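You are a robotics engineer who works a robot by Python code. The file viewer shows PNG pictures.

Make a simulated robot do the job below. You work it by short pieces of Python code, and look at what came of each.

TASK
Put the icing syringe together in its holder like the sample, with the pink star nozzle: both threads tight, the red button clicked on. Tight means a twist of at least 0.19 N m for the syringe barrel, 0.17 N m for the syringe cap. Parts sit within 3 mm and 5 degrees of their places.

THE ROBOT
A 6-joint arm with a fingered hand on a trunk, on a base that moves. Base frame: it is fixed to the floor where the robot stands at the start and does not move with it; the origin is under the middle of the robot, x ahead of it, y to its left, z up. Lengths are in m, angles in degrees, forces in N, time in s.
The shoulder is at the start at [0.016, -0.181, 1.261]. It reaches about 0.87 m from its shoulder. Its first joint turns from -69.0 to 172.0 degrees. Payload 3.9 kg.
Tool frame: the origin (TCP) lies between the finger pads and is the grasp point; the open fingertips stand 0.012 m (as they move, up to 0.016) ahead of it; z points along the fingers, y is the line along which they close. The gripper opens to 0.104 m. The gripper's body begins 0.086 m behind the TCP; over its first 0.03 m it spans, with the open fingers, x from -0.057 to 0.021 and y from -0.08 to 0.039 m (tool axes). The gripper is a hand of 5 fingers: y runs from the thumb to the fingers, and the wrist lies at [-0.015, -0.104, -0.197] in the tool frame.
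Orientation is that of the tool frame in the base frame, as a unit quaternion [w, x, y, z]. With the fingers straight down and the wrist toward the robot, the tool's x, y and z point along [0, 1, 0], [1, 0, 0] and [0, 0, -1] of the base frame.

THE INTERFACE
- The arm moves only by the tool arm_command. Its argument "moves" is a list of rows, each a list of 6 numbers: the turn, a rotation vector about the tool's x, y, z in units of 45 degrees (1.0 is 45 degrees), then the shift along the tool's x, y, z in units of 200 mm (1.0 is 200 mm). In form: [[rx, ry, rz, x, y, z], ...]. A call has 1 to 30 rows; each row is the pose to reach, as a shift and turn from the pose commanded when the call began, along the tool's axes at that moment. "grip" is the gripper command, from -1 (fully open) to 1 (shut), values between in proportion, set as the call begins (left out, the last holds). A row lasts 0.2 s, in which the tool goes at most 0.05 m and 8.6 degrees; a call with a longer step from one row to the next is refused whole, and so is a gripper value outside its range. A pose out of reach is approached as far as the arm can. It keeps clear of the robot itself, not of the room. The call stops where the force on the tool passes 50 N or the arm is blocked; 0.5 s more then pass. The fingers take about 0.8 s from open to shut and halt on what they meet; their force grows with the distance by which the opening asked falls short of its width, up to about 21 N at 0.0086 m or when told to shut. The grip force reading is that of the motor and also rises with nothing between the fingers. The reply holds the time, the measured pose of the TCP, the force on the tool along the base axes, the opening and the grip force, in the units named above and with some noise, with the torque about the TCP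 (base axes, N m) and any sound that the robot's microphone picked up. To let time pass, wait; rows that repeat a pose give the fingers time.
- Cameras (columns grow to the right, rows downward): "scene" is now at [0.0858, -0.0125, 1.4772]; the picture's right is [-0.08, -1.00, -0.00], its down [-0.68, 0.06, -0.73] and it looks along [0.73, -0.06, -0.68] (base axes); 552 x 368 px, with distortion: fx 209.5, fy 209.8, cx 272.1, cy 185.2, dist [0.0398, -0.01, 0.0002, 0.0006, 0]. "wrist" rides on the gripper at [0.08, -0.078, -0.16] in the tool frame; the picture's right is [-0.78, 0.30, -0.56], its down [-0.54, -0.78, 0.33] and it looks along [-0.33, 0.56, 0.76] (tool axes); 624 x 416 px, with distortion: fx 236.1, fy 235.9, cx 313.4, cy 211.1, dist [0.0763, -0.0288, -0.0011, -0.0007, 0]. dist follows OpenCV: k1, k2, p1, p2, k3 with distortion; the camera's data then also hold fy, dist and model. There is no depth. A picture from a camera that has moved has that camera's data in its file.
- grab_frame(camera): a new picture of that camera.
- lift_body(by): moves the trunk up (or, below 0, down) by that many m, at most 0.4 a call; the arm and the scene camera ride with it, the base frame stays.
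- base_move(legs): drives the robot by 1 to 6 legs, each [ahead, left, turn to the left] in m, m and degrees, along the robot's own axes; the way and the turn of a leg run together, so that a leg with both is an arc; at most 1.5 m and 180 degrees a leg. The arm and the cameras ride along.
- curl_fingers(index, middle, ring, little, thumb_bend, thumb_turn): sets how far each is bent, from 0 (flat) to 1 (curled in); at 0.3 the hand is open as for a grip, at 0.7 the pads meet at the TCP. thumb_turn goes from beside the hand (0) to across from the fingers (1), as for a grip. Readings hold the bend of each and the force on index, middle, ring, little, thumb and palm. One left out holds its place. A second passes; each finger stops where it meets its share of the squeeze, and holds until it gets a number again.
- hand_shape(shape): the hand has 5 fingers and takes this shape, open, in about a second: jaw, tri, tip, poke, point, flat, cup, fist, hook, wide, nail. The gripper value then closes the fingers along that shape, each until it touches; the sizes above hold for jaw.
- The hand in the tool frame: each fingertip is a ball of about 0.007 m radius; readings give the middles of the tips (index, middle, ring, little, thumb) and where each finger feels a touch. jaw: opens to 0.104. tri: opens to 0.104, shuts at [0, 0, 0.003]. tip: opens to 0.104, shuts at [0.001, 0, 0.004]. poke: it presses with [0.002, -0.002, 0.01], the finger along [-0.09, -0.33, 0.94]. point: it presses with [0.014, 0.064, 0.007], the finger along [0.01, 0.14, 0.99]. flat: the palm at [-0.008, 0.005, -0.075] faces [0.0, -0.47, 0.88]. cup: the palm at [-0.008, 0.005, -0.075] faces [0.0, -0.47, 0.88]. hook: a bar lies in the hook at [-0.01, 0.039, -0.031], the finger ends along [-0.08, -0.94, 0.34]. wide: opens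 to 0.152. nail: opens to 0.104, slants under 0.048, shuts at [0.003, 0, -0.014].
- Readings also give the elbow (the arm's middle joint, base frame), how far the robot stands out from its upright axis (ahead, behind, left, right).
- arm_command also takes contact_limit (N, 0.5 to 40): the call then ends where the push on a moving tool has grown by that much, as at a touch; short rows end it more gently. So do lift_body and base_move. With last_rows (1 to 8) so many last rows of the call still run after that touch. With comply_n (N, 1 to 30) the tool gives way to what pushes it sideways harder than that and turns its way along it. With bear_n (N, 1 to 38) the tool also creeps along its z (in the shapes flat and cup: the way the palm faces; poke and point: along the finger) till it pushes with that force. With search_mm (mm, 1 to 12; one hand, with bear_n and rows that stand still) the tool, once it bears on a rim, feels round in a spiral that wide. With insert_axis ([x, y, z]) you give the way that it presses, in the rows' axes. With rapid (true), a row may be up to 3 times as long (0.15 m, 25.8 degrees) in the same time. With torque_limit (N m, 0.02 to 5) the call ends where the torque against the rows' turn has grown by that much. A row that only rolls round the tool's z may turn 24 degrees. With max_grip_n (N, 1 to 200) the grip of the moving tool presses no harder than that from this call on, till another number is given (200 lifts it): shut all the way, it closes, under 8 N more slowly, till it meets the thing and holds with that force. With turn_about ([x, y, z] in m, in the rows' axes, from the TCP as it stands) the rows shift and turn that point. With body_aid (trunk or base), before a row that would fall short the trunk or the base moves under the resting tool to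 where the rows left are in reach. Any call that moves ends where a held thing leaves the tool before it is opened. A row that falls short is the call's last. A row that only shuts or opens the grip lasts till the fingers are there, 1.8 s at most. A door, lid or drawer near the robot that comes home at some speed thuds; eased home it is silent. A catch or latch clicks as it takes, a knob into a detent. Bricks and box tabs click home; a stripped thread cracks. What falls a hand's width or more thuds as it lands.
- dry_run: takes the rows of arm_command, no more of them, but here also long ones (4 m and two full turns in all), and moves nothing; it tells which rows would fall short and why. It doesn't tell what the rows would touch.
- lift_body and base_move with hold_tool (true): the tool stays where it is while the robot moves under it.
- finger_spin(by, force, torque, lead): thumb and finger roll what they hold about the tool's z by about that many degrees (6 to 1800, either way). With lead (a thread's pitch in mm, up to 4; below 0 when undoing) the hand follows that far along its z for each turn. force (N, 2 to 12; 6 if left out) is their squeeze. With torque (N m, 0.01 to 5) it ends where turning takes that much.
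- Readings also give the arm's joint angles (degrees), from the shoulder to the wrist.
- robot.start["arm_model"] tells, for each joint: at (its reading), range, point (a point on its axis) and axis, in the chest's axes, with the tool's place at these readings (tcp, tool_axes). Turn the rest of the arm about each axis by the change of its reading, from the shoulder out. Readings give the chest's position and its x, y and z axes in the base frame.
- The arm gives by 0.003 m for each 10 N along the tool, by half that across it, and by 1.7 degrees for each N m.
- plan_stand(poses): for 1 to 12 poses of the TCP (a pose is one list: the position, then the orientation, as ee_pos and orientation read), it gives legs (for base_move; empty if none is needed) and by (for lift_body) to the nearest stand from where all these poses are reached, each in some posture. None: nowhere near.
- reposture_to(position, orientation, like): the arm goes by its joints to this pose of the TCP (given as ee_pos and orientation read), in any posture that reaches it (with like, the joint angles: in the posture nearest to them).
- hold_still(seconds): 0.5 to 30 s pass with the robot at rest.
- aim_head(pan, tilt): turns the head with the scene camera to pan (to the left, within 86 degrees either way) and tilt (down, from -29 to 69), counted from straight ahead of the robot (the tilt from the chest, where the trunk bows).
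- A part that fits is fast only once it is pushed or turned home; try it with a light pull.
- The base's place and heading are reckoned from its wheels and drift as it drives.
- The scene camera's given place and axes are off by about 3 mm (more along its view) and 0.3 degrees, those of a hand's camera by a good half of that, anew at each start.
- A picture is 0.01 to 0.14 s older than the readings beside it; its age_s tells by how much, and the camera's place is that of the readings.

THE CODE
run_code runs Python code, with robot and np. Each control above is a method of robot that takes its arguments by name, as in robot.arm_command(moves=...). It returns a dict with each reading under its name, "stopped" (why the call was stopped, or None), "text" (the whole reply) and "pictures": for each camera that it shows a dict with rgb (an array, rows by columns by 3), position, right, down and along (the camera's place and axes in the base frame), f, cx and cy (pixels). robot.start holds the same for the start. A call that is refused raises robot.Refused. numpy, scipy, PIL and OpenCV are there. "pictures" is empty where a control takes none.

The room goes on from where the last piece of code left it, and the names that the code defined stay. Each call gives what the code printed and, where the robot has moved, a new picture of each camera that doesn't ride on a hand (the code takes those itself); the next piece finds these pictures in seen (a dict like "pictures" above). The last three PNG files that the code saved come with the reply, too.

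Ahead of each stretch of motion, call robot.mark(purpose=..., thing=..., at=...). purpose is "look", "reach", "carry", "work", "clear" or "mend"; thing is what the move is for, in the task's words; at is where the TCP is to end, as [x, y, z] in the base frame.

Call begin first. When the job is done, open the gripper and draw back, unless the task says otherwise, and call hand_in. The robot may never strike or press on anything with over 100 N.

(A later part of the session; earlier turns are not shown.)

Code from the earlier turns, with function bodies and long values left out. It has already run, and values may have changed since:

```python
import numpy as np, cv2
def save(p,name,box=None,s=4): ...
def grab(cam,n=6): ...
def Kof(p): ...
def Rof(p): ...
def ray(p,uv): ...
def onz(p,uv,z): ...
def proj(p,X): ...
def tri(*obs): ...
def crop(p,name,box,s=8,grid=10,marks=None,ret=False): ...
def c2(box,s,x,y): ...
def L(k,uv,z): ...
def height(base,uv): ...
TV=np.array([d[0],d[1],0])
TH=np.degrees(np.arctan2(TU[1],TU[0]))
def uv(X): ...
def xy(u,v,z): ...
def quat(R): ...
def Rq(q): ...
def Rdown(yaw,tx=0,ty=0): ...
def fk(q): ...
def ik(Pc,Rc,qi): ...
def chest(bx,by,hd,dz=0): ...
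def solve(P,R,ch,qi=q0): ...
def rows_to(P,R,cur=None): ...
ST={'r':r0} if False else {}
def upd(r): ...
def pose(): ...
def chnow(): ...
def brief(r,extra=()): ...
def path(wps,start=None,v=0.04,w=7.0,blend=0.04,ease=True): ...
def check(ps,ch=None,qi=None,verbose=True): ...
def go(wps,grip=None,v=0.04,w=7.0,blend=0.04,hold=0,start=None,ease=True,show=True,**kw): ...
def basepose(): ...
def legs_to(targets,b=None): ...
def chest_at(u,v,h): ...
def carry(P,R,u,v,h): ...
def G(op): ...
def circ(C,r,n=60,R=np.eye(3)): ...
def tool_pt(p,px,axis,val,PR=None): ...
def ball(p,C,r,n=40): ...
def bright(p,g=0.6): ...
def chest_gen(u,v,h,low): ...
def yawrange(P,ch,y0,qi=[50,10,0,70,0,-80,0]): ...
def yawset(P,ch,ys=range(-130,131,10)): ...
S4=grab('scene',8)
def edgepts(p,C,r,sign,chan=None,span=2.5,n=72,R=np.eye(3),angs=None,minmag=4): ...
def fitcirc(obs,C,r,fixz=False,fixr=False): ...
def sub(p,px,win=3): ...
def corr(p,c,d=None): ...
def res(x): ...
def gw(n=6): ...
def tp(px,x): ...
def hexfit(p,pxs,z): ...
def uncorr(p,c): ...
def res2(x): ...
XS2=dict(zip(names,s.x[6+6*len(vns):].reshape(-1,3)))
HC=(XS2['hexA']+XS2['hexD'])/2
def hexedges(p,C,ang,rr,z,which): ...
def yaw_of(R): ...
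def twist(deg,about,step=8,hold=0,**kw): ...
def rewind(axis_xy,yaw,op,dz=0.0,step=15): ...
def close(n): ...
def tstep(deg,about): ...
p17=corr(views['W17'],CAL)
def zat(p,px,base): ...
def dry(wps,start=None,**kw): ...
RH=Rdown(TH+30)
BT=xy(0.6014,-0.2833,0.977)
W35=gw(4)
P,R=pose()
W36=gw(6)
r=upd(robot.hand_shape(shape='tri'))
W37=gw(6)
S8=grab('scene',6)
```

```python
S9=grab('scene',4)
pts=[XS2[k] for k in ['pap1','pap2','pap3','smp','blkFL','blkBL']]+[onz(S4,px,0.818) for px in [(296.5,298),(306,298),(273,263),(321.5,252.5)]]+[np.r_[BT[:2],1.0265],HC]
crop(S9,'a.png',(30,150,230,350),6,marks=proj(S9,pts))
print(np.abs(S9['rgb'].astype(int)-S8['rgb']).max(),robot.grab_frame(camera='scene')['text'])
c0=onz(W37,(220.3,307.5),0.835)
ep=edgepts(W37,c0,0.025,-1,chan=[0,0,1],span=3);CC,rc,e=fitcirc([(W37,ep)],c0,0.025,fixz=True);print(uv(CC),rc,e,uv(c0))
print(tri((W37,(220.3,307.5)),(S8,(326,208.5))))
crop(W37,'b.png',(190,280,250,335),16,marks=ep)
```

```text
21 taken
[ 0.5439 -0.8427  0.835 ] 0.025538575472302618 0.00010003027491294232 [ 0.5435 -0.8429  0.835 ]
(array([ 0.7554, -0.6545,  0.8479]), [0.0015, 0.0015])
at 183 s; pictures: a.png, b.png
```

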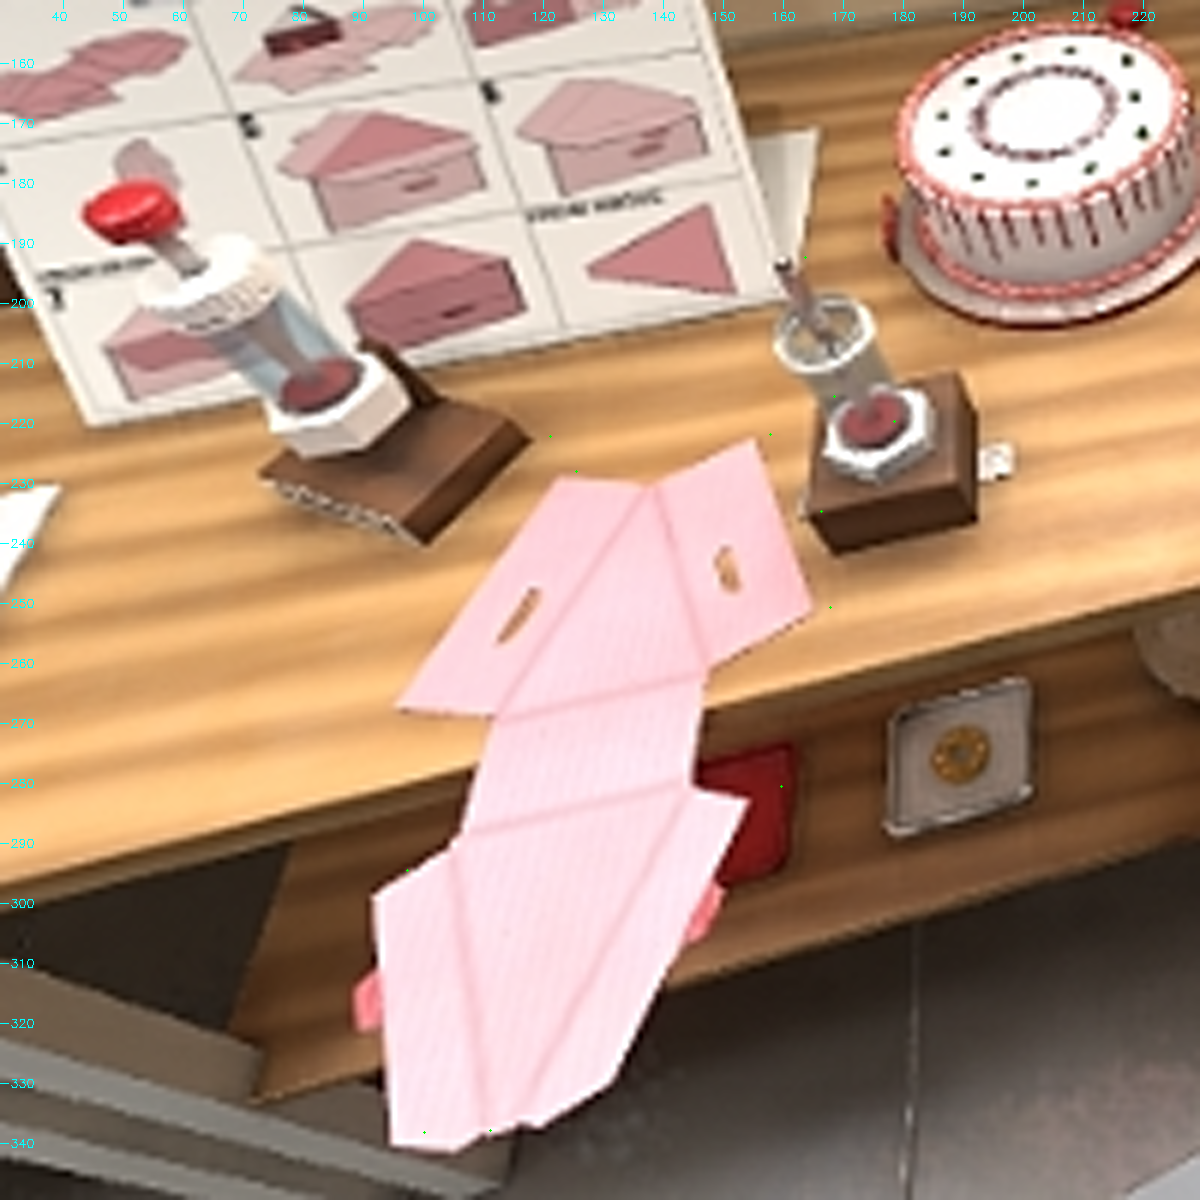

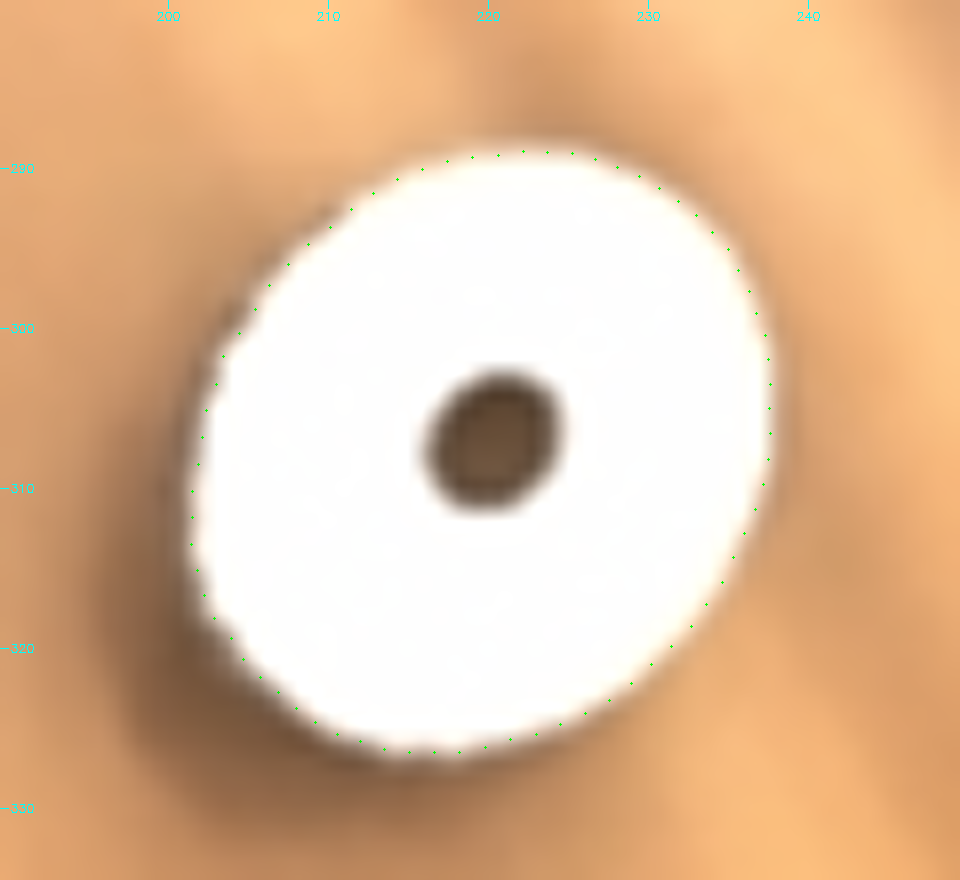

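```python
RC=Rdown(TH+25)
wp=[(np.r_[CC[:2],0.88],RC)];print(dry(wp));check(path(wp+[(np.r_[CC[:2],0.832],RC)]),verbose=3)
r=go(wp,grip=G(0.074));print(r['fingertips'])
W38=gw(4)
c0=CC.copy()
ep2=edgepts(W38,c0,0.0255,-1,chan=[0,0,1],span=4,angs=lambda a:a[0]>268)
epA=ep[ep[:,0]>212]
c,rr,e=fitcirc([(W37,epA),(W38,ep2)],c0,0.0255);print(uv(c),rr,e)
crop(W38,'a.png',(225,225,335,325),10,marks=np.r_[ep2,proj(W38,circ(c,rr)),proj(W38,circ(np.r_[c[:2],0.819],rr))])
```

```text
('every row is in reach', 7)
0 [ 0.564 -0.821  1.062] [ 14.  64.   0. 106.  70. -73.  -3.] 0.0 elb [ 0.18 -0.93  1.17] wr [ 0.48 -0.89  1.26]
3 [ 0.554 -0.832  0.97 ] [  4.  59.   0. 103.  64. -63.  -6.] 0.0 elb [ 0.15 -0.93  1.13] wr [ 0.47 -0.89  1.17]
6 [ 0.545 -0.842  0.869] [  1.  48.   0.  93.  56. -57. -14.] 0.0 elb [ 0.14 -0.89  1.08] wr [ 0.46 -0.9   1.07]
8 [ 0.544 -0.843  0.832] [  3.  43.   0.  87.  55. -55. -19.] 0.0 elb [ 0.14 -0.87  1.06] wr [ 0.46 -0.9   1.03]
stopped: None | time_s: 187.5 | ee_pos: [0.7574, -0.6542, 0.8813] | force: [0.8, -0.6, 1.4] | wrist_torque: [0.01, 0.0, -0.03] | opening: 0.0746 | grasp_force: 0.0 | finger forces: [0.1, 0.0, 0.1, 0.0, 0.0, 0.1] | joint angles: [0.7, 49.4, 0.0, 95.8, 55.8, -57.4, -11.1]
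    joints allow a turn about the tool's z of: [150.0, -90.0]
[[0.009, 0.0437, 0.0037], [-0.0096, 0.0443, 0.0041], [-0.0247, -0.0068, -0.0543], [-0.0357, -0.0087, -0.0619], [-0.0004, -0.0444, 0.0029]]
[ 0.5446 -0.8434  0.8324] 0.02552507191787265 0.0001751894765033568
at 187 s; pictures: scene, a.png
```

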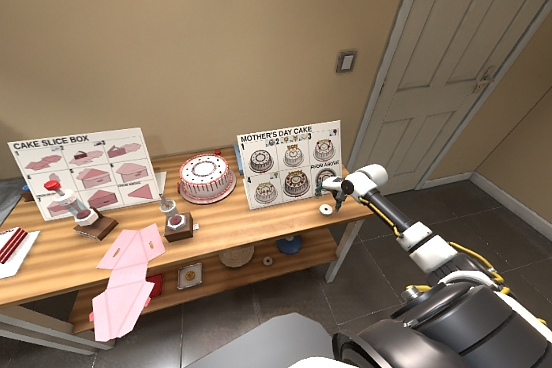

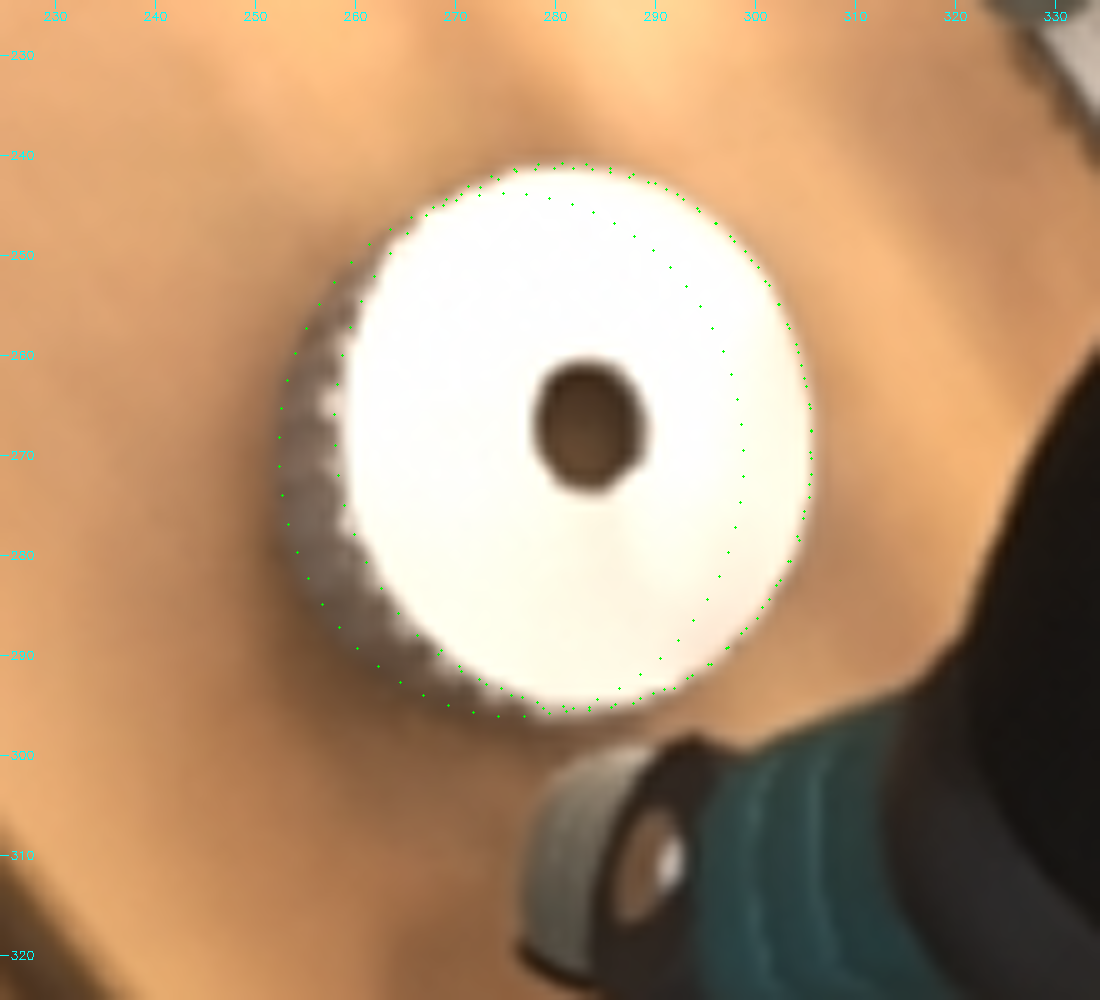

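```python
CC=c
Pg=np.r_[CC[:2],0.828]-RC@np.array([0,-0.001,0])
r=go([(Pg+[0,0,0.03],RC),(Pg+[0,0,0.012],RC)],v=0.02,blend=0.005,grip=G(0.066),show=False)
r=go([(Pg,RC)],start=ST['cmd'],v=0.003,ease=False,contact_limit=2.0)
print(uv(pose()[0]),uv(Pg))
r=upd(robot.arm_command(moves=[[0,0,0,0,0,-0.0005/0.2]]*4,grip=1.0,max_grip_n=10));brief(r,['fingertips'])
W39=gw(3);crop(W39,'a.png',(250,205,360,310),10)
```

```text
stopped: stopped in row 5: the force on the tool changed by as much as was asked; the commanded pose now lies on the row's line, as far along as the tool got | time_s: 191.1 | ee_pos: [0.7627, -0.6592, 0.8323] | force: [-0.5, -0.1, 1.5] | wrist_torque: [0.0, -0.01, 0.05] | opening: 0.0681 | grasp_force: 0.0 | finger forces: [0.0, 0.2, 0.0, 0.0, 0.0, 0.1] | joint angles: [3.3, 43.5, 0.0, 86.9, 55.3, -55.3, -19.4]
    joints allow a turn about the tool's z of: [170.0, -60.0] / stopped in row 5: the force on the tool changed by as much as was asked; the commanded pose now lies on the row's line, as far along as the tool got
[ 0.5473 -0.8466  0.8323] [ 0.5455 -0.843   0.828 ]
stopped: None | time_s: 193.3 | ee_pos: [0.7622, -0.6596, 0.8327] | force: [-0.5, -1.3, -0.6] | wrist_torque: [-0.02, 0.0, 0.0] | opening: 0.0408 | grasp_force: 9.8 | finger forces: [5.8, 3.6, 0.0, 0.0, 9.4, 0.0] | joint angles: [3.2, 43.7, 0.0, 87.0, 55.4, -55.3, -19.3] | fingertips: [[0.0086, 0.0272, 0.0038], [-0.0085, 0.0243, 0.0033], [-0.0245, -0.0072, -0.0621], [-0.0352, -0.0076, -0.0672], [0.0003, -0.0328, 0.0035]]
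    mean force: [0.01, 0.14, 0.24] / touch: [[0.0087, 0.0216, 0.0036], [-0.0064, 0.0199, 0.0041], -, -, [0.0021, -0.0274, 0.0032]] / joints allow a turn about the tool's z of: [170.0, -60.0]
at 193 s; pictures: scene, a.png
```

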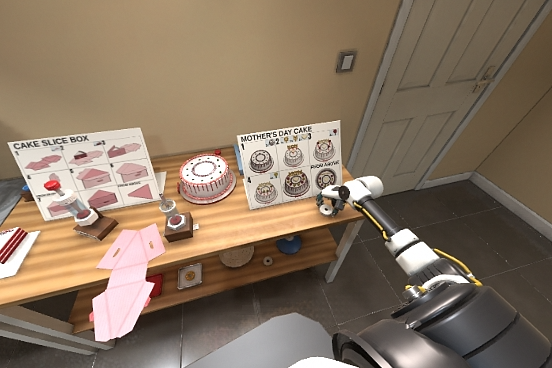

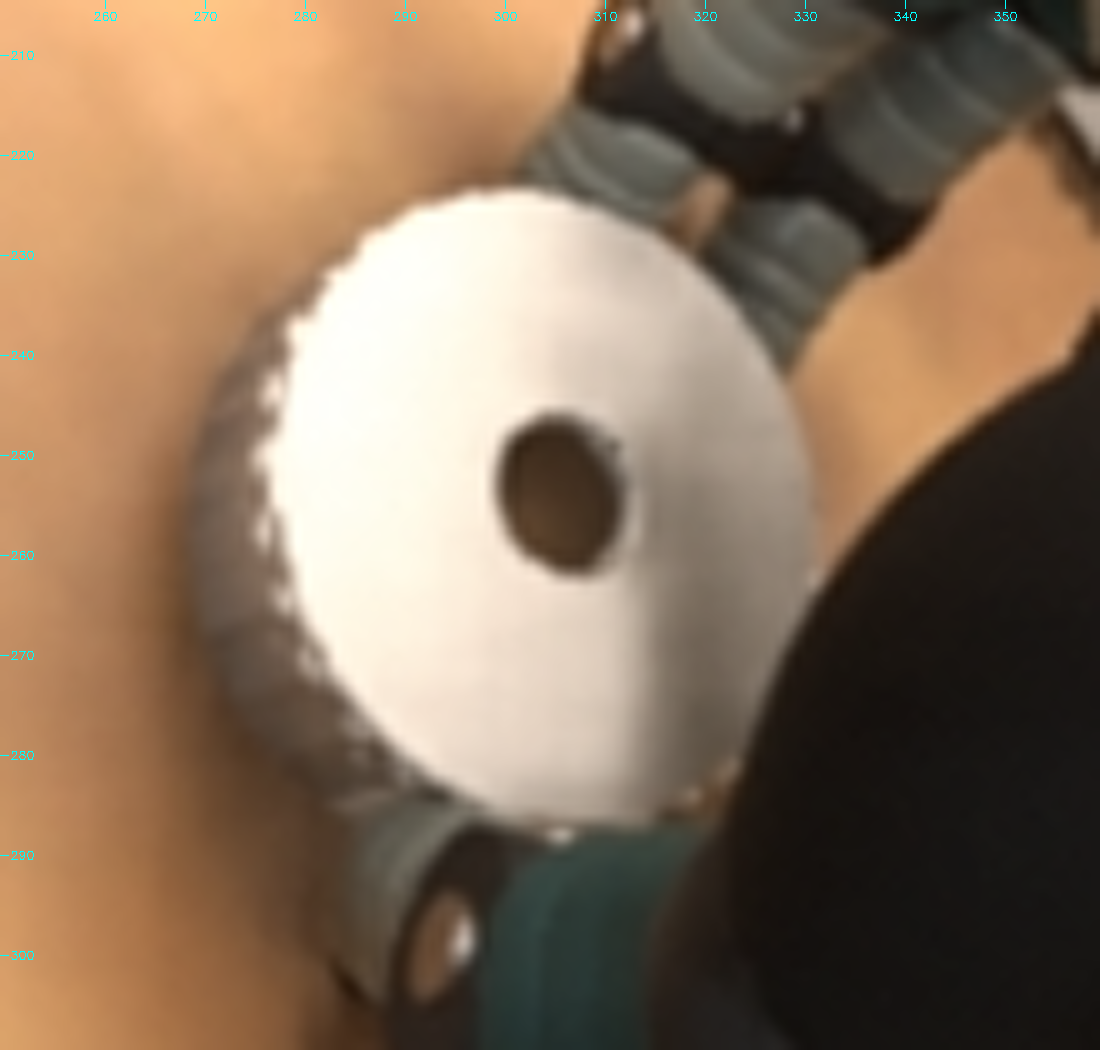

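```python
P,R=pose()
robot.mark(purpose='carry',thing='syringe cap',at=list(xy(0.598,-0.271,0.982)))
wp=[(P+[0,0,0.05],R),(xy(0.525,-0.80,1.075),Rdown(TH+35))]
t=dry(wp,v=0.035,blend=0.02);print(t)
r=go(wp,v=0.035,blend=0.02,hold=1)
r=upd(robot.base_move(legs=legs_to([(-0.015,-0.455,59)])));brief(r,['robot x, y, heading'])
print(uv(np.r_[basepose()[:2],0]),uv(pose()[0]),yaw_of(pose()[1]))
r=upd(robot.aim_head(pan=-42,tilt=42))
W40=gw(5);S10=grab('scene',4);save(W40,'a.png',None,2)
```

```text
("would fall short: row 9, 10 (row 9: the arm can't take that pose from this posture; short by 0.023 m and 1.0 degrees; another posture of the arm reaches the last pose; with body_aid the robot looks for a place from which the rows are in reach)", 10)
stopped: None | time_s: 196.0 | ee_pos: [0.7323, -0.6252, 1.04] | force: [0.0, 0.4, -0.5] | wrist_torque: [-0.03, 0.02, 0.01] | opening: 0.0406 | grasp_force: 10.4 | finger forces: [5.8, 3.6, 0.1, 0.0, 9.2, 0.0] | joint angles: [-6.7, 83.9, 0.0, 114.4, 79.6, -48.9, 2.6]
    touch: [[0.0079, 0.0218, 0.0045], [-0.0065, 0.0197, 0.0041], -, -, [0.0012, -0.0267, 0.0034]] / out of reach, approached as far as the arm can: row 9 (row 9: the arm can't take that pose from this posture; short by 0.022 m and 1.0 degrees) / joints allow a turn about the tool's z of: [0.0, -60.0]
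stopped: None | time_s: 198.7 | ee_pos: [0.6156, -0.0875, 1.0414] | force: [1.0, -0.8, -0.6] | wrist_torque: [0.04, 0.01, -0.02] | opening: 0.0408 | grasp_force: 10.0 | finger forces: [6.5, 4.1, 0.0, 0.1, 9.7, 0.0] | joint angles: [-6.7, 83.7, 0.0, 114.3, 79.5, -49.1, 2.5] | robot x, y, heading: [0.1127, -0.4367, 78.5]
    touch: [[0.0069, 0.0219, 0.004], [-0.0059, 0.0196, 0.0038], -, -, [0.0006, -0.0274, 0.0031]]
[-0.0142 -0.4508  0.    ] [ 0.5664 -0.2566  1.0414] 84.61665630015284
at 200 s; pictures: scene, a.png
```

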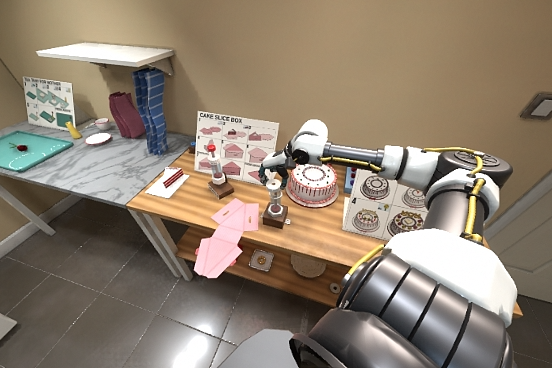

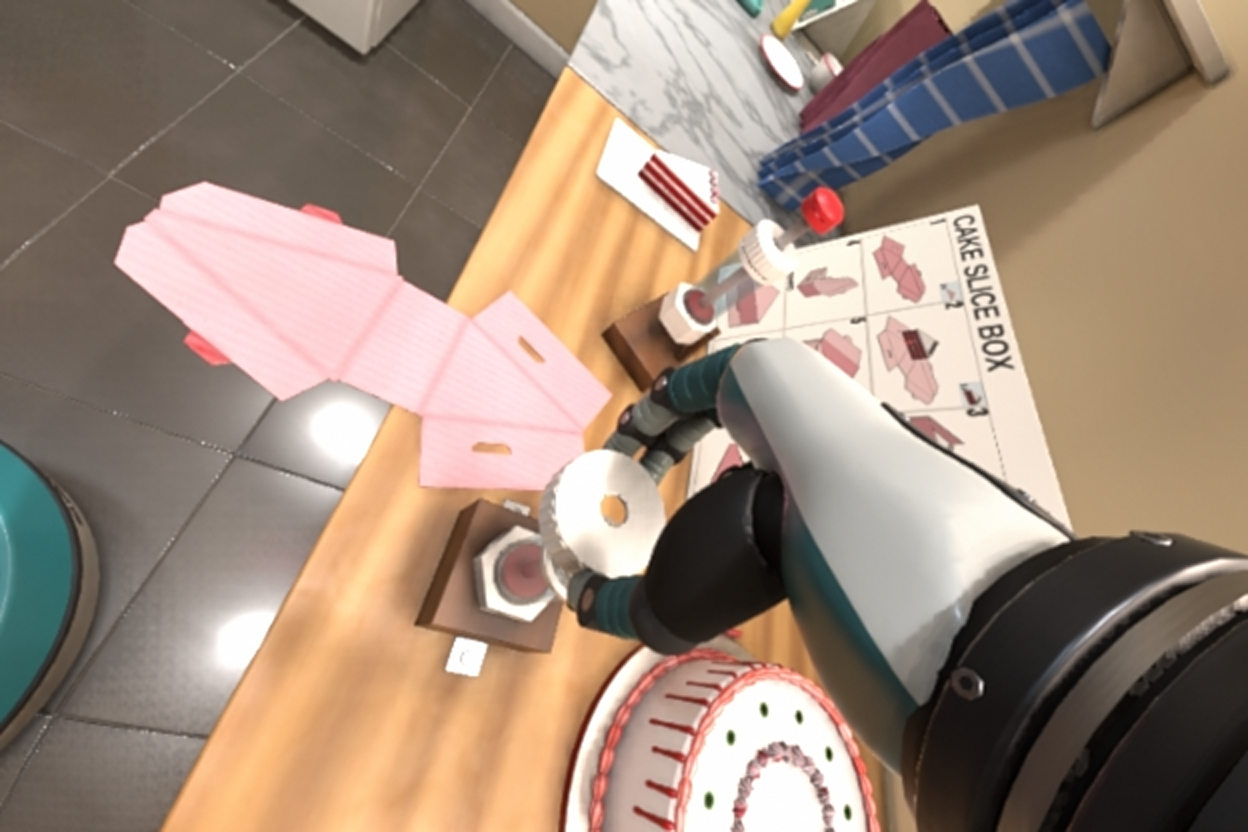

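```python
crop(S10,'a.png',(245,150,315,235),12)
crop(W40,'b.png',(200,215,345,345),8)
c,rr,e=hexfit(W40,[(258.7,262.5),(240.3,278.3),(244,303),(266.7,310.7)],0.8807);print(uv(c),rr,e)
```

```text
[ 0.5943 -0.2541  0.8807] 0.03202440815154284 0.0006803336808656191
at 200 s; pictures: a.png, b.png
```

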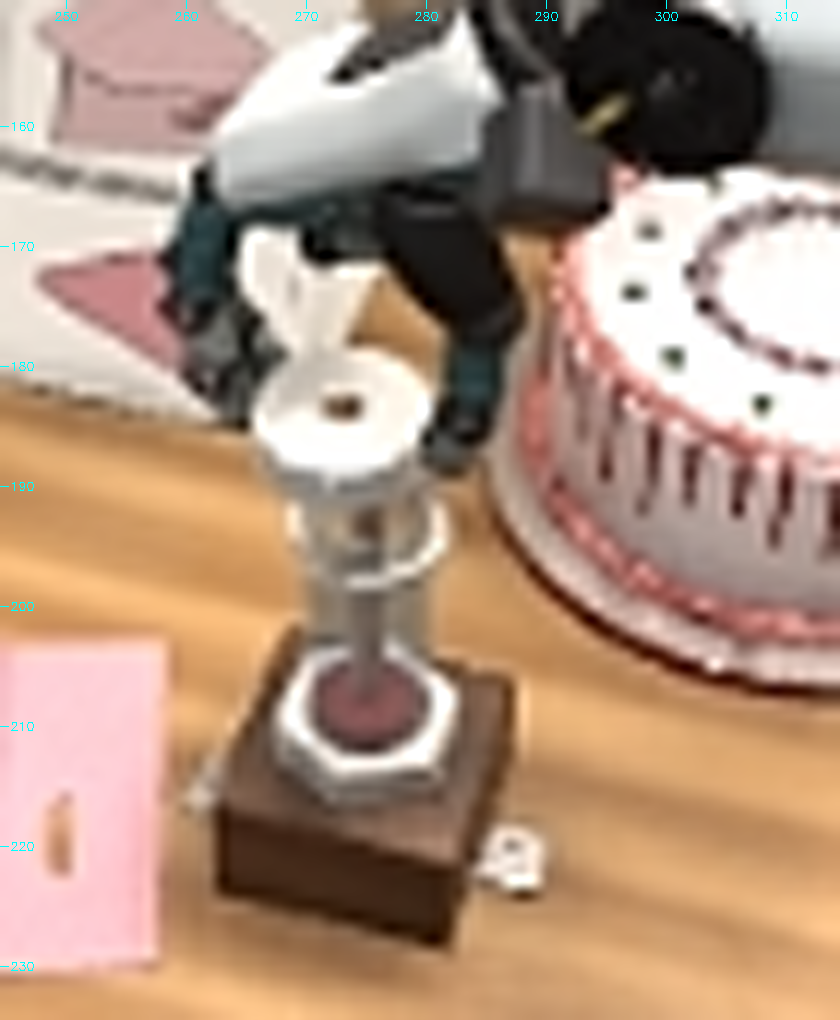

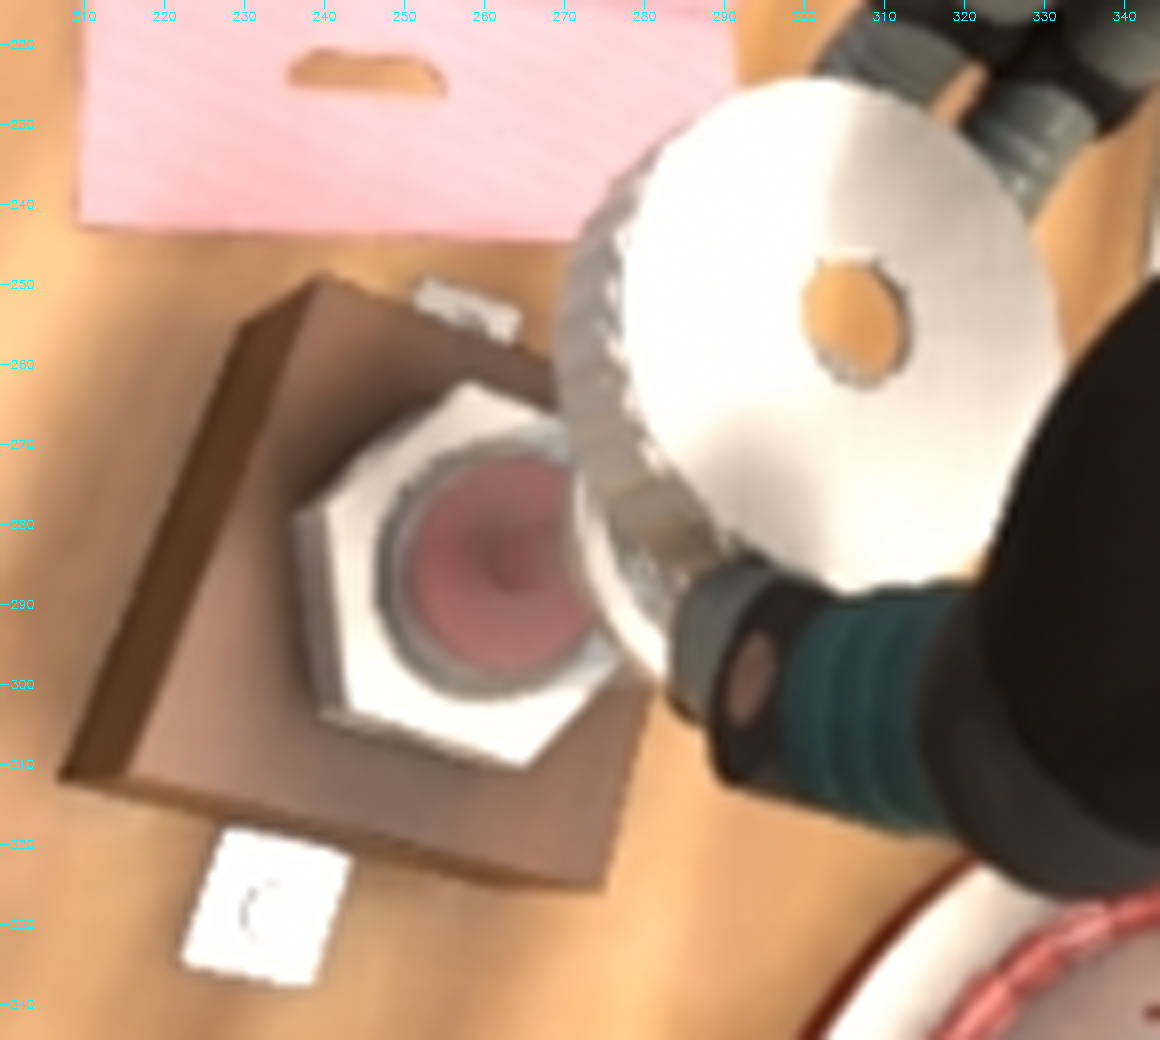

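```python
hp=[(258.4,262.2),(240.3,278.2),(243.4,303),(265.2,310.6)]
H4,rr,e=hexfit(W40,hp,0.8807);print(uv(H4),rr,e)
b=basepose()
for nm,ch in [('now',chnow()),('turn-6',chest_at(-0.014,-0.451,56)),('back',chest_at(-0.04,-0.45,58))]:
    print(nm,[yawset(np.r_[H4[:2],z],ch,range(-60,171,10)) for z in (0.98,1.05)])
P,R=pose()
for yaw in [60,70,85,100,110]:
    print(yaw,solve(np.r_[H4[:2],1.05],Rdown(TH+yaw),chnow(),[20,50,0,100,60,-80,0])[:2],dry([(np.r_[H4[:2],1.05],Rdown(TH+yaw))],v=0.01)[0][:150])
```

```text
[ 0.5934 -0.2544  0.8807] 0.03172934193786615 0.000388376317732822
now [[[-20, 140]], [[10, 130]]]
turn-6 [[[-30, 130]], [[-10, 120]]]
back [[[-40, 130]], [[-10, 120]]]
60 (array([  1.2752,  70.2559,   0.    , 114.3221,  55.7819, -65.4168,
        27.6672]), np.float64(1.2065127749972427e-09)) every row is in reach
70 (array([  0.9101,  73.6287,   0.    , 111.8492,  65.7806, -60.5173,
        15.1783]), np.float64(3.868401924859763e-09)) every row is in reach
85 (array([  6.8405,  71.0283,   0.    , 106.3273,  78.1641, -64.6944,
        -7.6634]), np.float64(6.051277710414135e-10)) every row is in reach
100 (array([ 15.7139,  64.982 ,   0.    ,  99.1858,  85.0471, -76.2297,
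       -28.169 ]), np.float64(6.571103815864805e-11)) every row is in reach
110 (array([ 21.9014,  60.6098,   0.    ,  93.89  ,  86.8517, -85.3828,
       -39.8847]), np.float64(2.848034662826685e-13)) every row is in reach
at 200 s; pictures: scene
```

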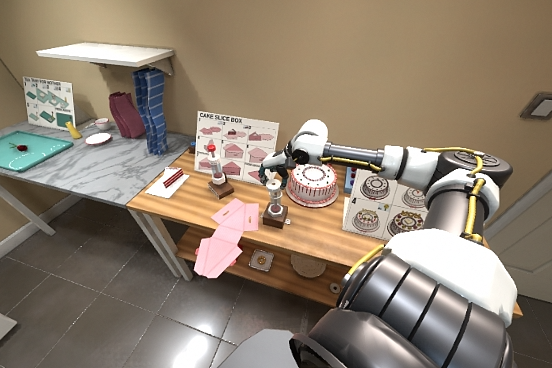

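```python
P,R=pose()
c0=onz(W40,(306.3,254.7),P[2]+0.0003)
ep=edgepts(W40,c0,0.0255,-1,chan=[0,0,1],span=2.5,angs=lambda a:(a[1]<262 and a[0]>285));c1,rr,e=fitcirc([(W40,ep)],c0,0.0255,fixz=True,fixr=True)
print(R.T@(c0-P),R.T@(c1-P),e)
CH=R.T@((c0+c1)/2-P)
RK=Rdown(TH+120)
wp=[(P+[0,0,0.013]+0.003*TV,Rdown(TH+98)),(np.r_[H4[:2],1.052]-RK@CH,RK)]
t=dry(wp,v=0.01,w=6,blend=0.003);print(t)
if t[0].startswith('every'):
    r=go(wp,v=0.01,w=6,blend=0.003,hold=2)
    W41=gw(5);S11=grab('scene',4);P,R=pose();print(uv(P+R@CH))
    crop(W41,'a.png',(200,205,345,335),8,marks=np.r_[proj(W41,circ(H4,0.0213)),proj(W41,circ(np.r_[H4[:2],0.966],0.0245))])
    crop(S11,'b.png',(245,150,315,235),12)
```

```text
[ 0.0045  0.0004 -0.0003] [ 0.0039  0.0009 -0.0003] 0.00029297759953663197
('every row is in reach', 8)
stopped: None | time_s: 201.9 | ee_pos: [0.6424, -0.0741, 1.0511] | force: [-0.2, 0.5, 0.2] | wrist_torque: [-0.05, -0.01, 0.0] | opening: 0.0401 | grasp_force: 9.3 | finger forces: [6.4, 5.2, 0.1, 0.0, 9.4, 0.1] | joint angles: [29.0, 55.6, 0.0, 88.5, 86.2, -95.6, -50.0]
    mean force: [0.37, -0.03, 0.25] / touch: [[0.0066, 0.0215, 0.0045], [-0.0059, 0.0205, 0.0043], -, -, [0.0002, -0.0268, 0.0024]] / joints allow a turn about the tool's z of: [130.0, -20.0]
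[ 0.5919 -0.2528  1.0514]
at 202 s; pictures: scene, a.png, b.png
```

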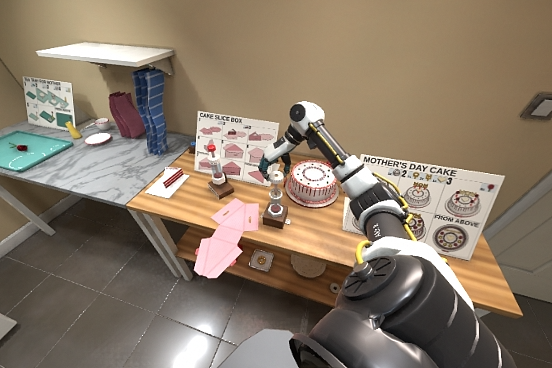

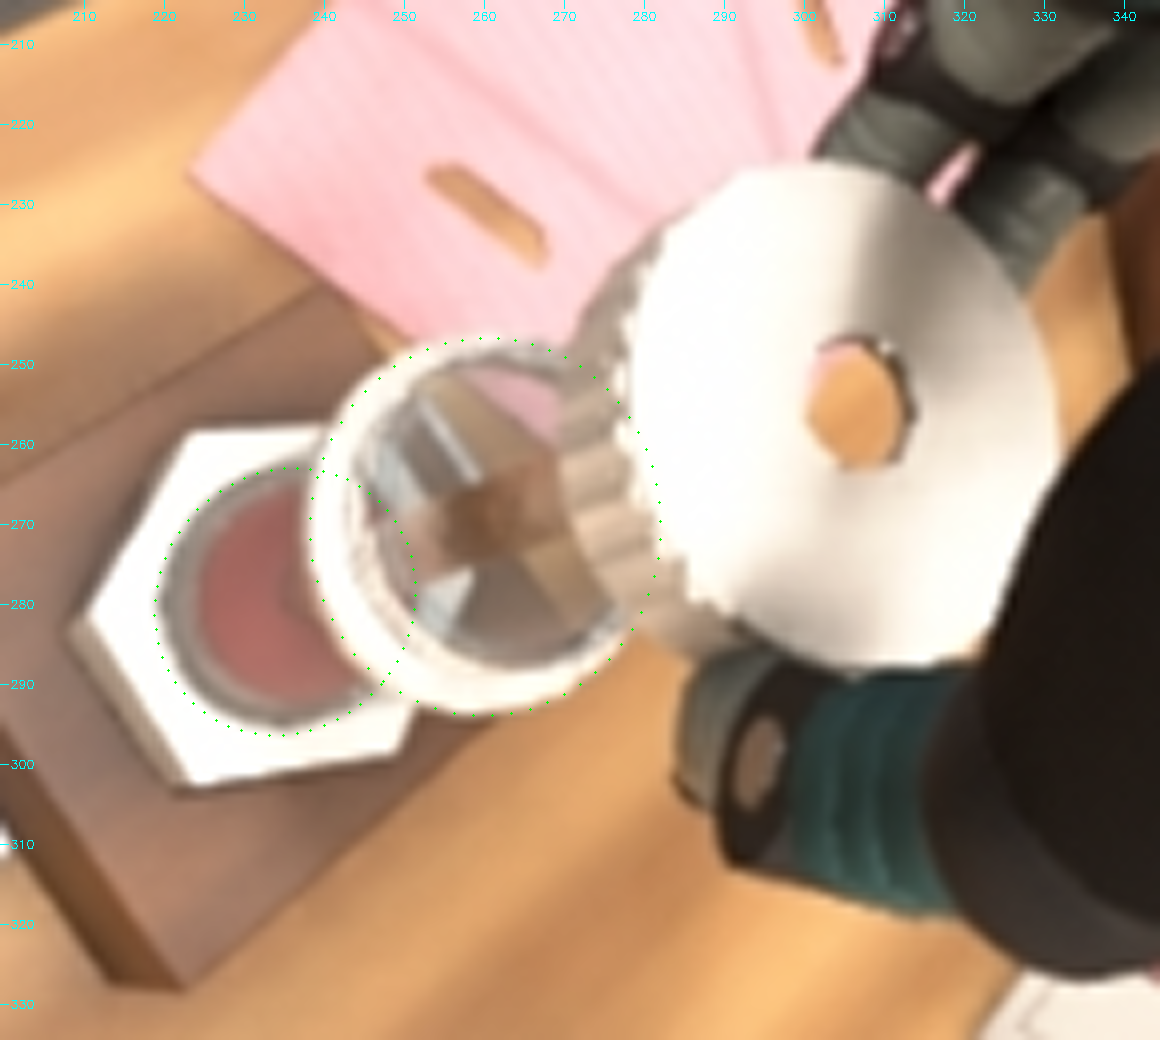

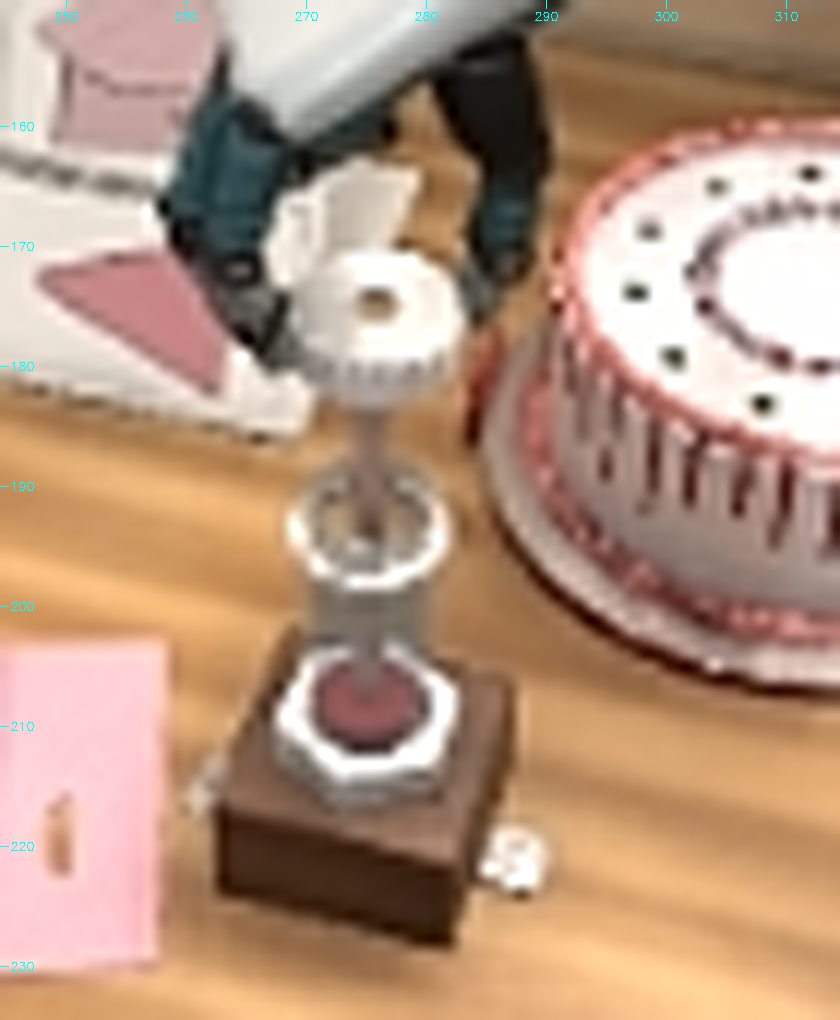

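```python
P,R=pose();sh=np.r_[H4[:2],0]-np.r_[(P+R@CH)[:2],0]
r=go([(P+sh-[0,0,0.008],R),(P+sh-[0,0,0.042],R)],v=0.005,blend=0.002,ease=False,contact_limit=2.0)
W42=gw(5);P,R=pose();print(uv(P+R@CH))
crop(W42,'a.png',(215,205,355,325),8,marks=np.r_[proj(W42,circ(H4,0.0213)),proj(W42,circ(np.r_[H4[:2],0.966],0.0245))])
```

```text
stopped: None | time_s: 204.1 | ee_pos: [0.6457, -0.0755, 1.0098] | force: [0.0, 0.7, 0.8] | wrist_torque: [-0.03, 0.02, 0.01] | opening: 0.0401 | grasp_force: 10.5 | finger forces: [6.5, 5.1, 0.1, 0.0, 9.6, 0.0] | joint angles: [25.6, 53.7, 0.0, 86.0, 84.1, -92.3, -54.1]
    touch: [[0.0071, 0.0221, 0.004], [-0.0059, 0.0201, 0.0044], -, -, [0.0011, -0.0265, 0.0033]] / joints allow a turn about the tool's z of: [150.0, -20.0]
[ 0.5947 -0.255   1.0101]
at 204 s; pictures: scene, a.png
```

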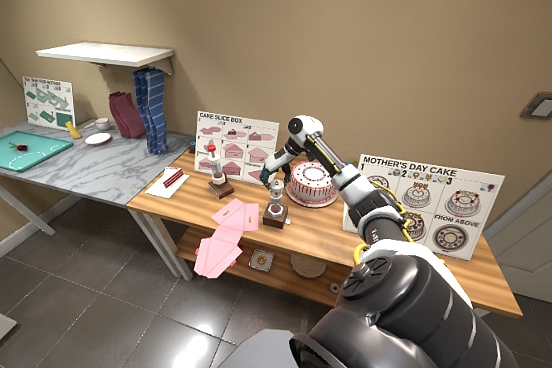

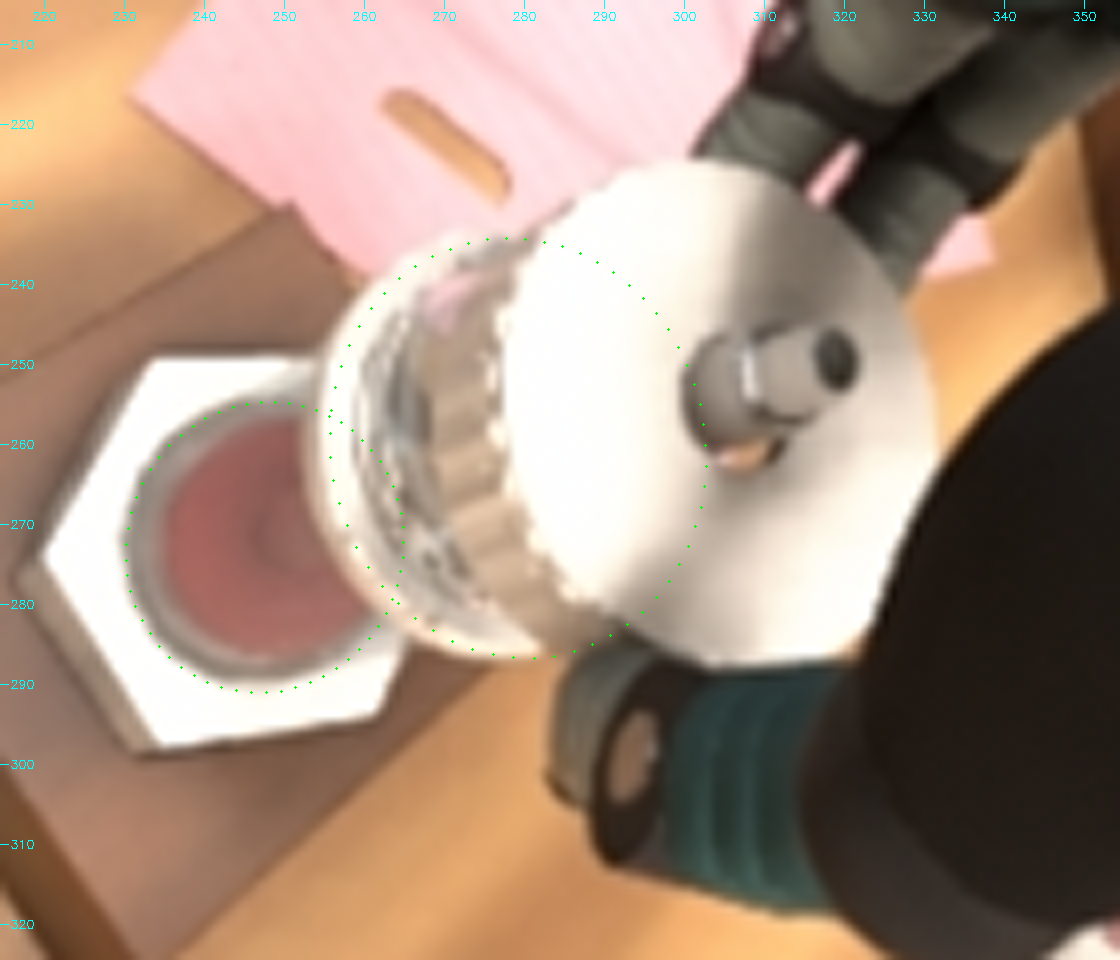

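```python
epf=edgepts(W42,np.r_[H4[:2],0.9645],0.0245,-1,span=2.5,chan=[0,0,1],angs=lambda a:a[0]<279 and (a[1]<246 or a[1]>283));cf,rf,e=fitcirc([(W42,epf)],np.r_[H4[:2],0.9645],0.0245,fixz=True,fixr=True);print(uv(cf),e,len(epf))
c,rr,e=hexfit(W42,[(233.6,249),(219.8,273.5),(234.7,297.7),(262,293.7)],0.8807);print(uv(c),rr,e)
AXC=(cf+c+H4)/3;print(uv(AXC))
RK=Rdown(TH+135);CH2=np.array([0.0045,-0.0003,0])
wp=[(np.r_[AXC[:2],0.998]-RK@CH2,RK),(np.r_[AXC[:2],0.980]-RK@CH2,RK)]
t=dry(wp,v=0.004,w=5,blend=0.002,ease=False);print(t)
if t[0].startswith('every'):
    r=go(wp,v=0.004,w=5,blend=0.002,ease=False,contact_limit=2.5)
    W43=gw(4);P,R=pose();print(uv(P+R@CH2))
    crop(W43,'a.png',(215,205,355,325),8,marks=np.r_[proj(W43,circ(H4,0.0213)),proj(W43,circ(np.r_[AXC[:2],0.966],0.0245))])
```

```text
[ 0.592  -0.2561  0.9645] 0.0002303174134099216 15
[ 0.5919 -0.2543  0.8807] 0.032114118690176774 0.00019697769974284796
[ 0.5924 -0.2549  0.9086]
('every row is in reach', 8)
stopped: stopped in row 7: the force on the tool changed by as much as was asked; the commanded pose now lies on the row's line, as far along as the tool got | time_s: 206.0 | ee_pos: [0.6418, -0.0749, 0.9905] | force: [-1.4, 0.8, 0.3] | wrist_torque: [0.02, 0.07, -0.04] | opening: 0.0398 | grasp_force: 10.1 | finger forces: [7.0, 4.8, 0.0, 0.0, 9.3, 0.1] | joint angles: [32.9, 46.8, 0.0, 77.0, 79.6, -104.5, -70.3]
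    touch: [[0.0071, 0.0211, 0.0041], [-0.0056, 0.0202, 0.0042], -, -, [0.0004, -0.0268, 0.0027]] / joints allow a turn about the tool's z of: [170.0, -10.0] / stopped in row 7: the force on the tool changed by as much as was asked; the commanded pose now lies on the row's line, as far along as the tool got
[ 0.5921 -0.2552  0.9905]
at 206 s; pictures: scene, a.png
```

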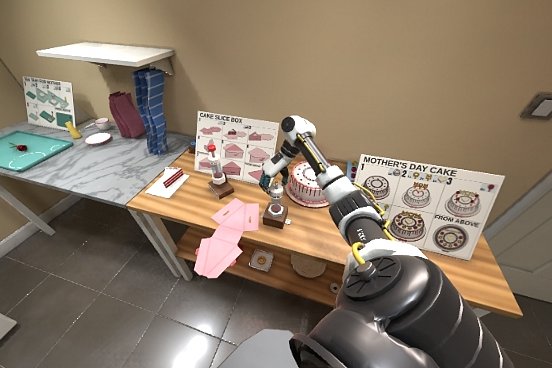

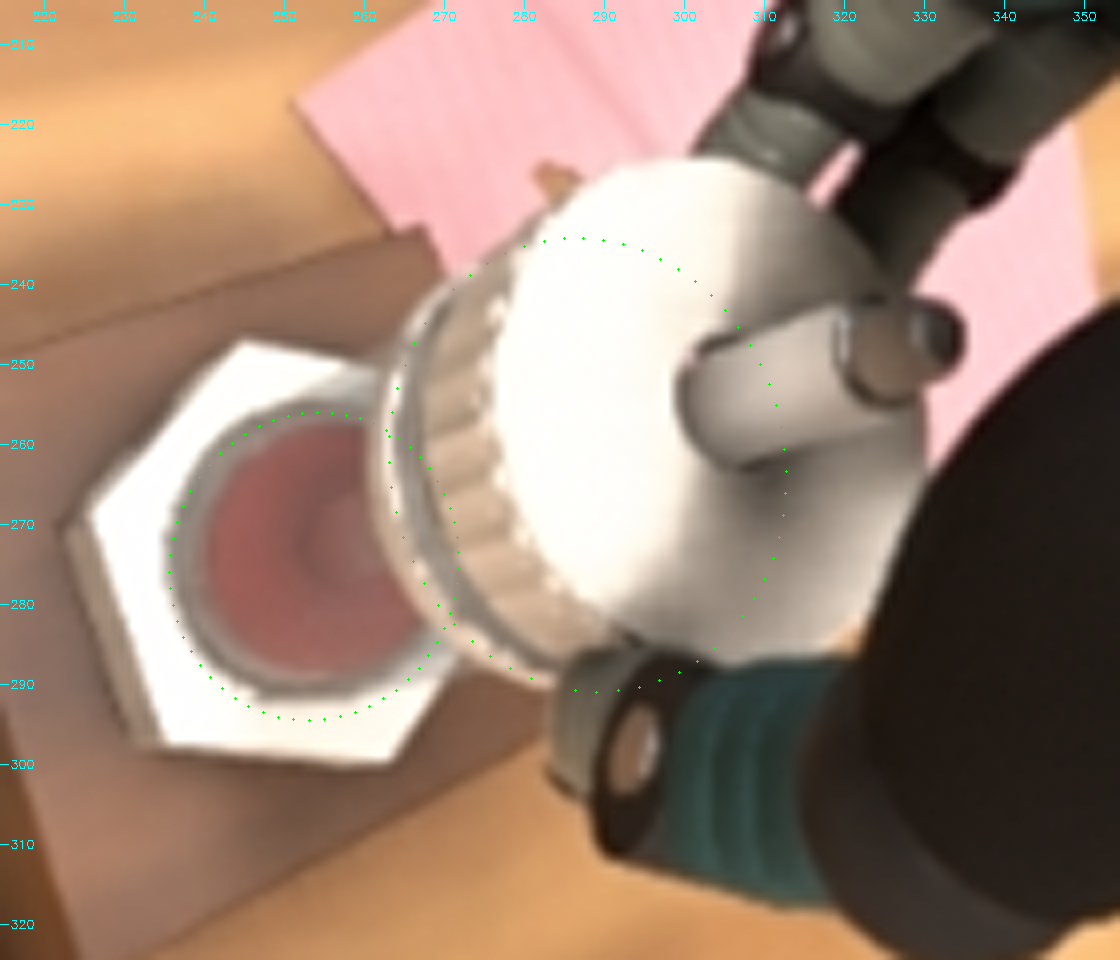

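```python
robot.mark(purpose='work',thing='syringe cap',at=list(np.r_[AXC[:2],0.981]))
AB=[0.0043,-0.0017,0]
print(robot.dry_run(moves=[[0,0,x/45,0,0,0] for x in np.arange(8,157,8.)])['text'].split('\n')[0])
r=twist(152,AB,step=7,bear_n=4,torque_limit=0.13,hold=2)
W44=gw(4)
crop(W44,'a.png',(215,205,355,325),8,marks=np.r_[proj(W44,circ(np.r_[AXC[:2],0.8807],0.0213)),proj(W44,circ(np.r_[AXC[:2],0.966],0.0245))])
```

```text
every row is in reach
stopped: None | time_s: 210.9 | ee_pos: [0.643, -0.0843, 0.9892] | force: [-0.6, -1.4, 3.1] | wrist_torque: [0.05, 0.0, 0.01] | opening: 0.041 | grasp_force: 9.8 | finger forces: [6.2, 4.3, 0.0, 0.0, 10.2, 0.0] | joint angles: [22.3, 21.1, 0.0, 98.1, -17.0, -108.5, 65.8]
    mean force: [-0.46, -1.23, 3.81] / touch: [[0.007, 0.0221, 0.0042], [-0.0056, 0.0195, 0.0029], -, -, [0.0003, -0.0277, 0.0034]] / joints allow a turn about the tool's z of: [20.0, -160.0]
   yaw -16.8 axis at [ 0.5932 -0.2566  0.9892] tilt 0.36
at 211 s; pictures: scene, a.png
```

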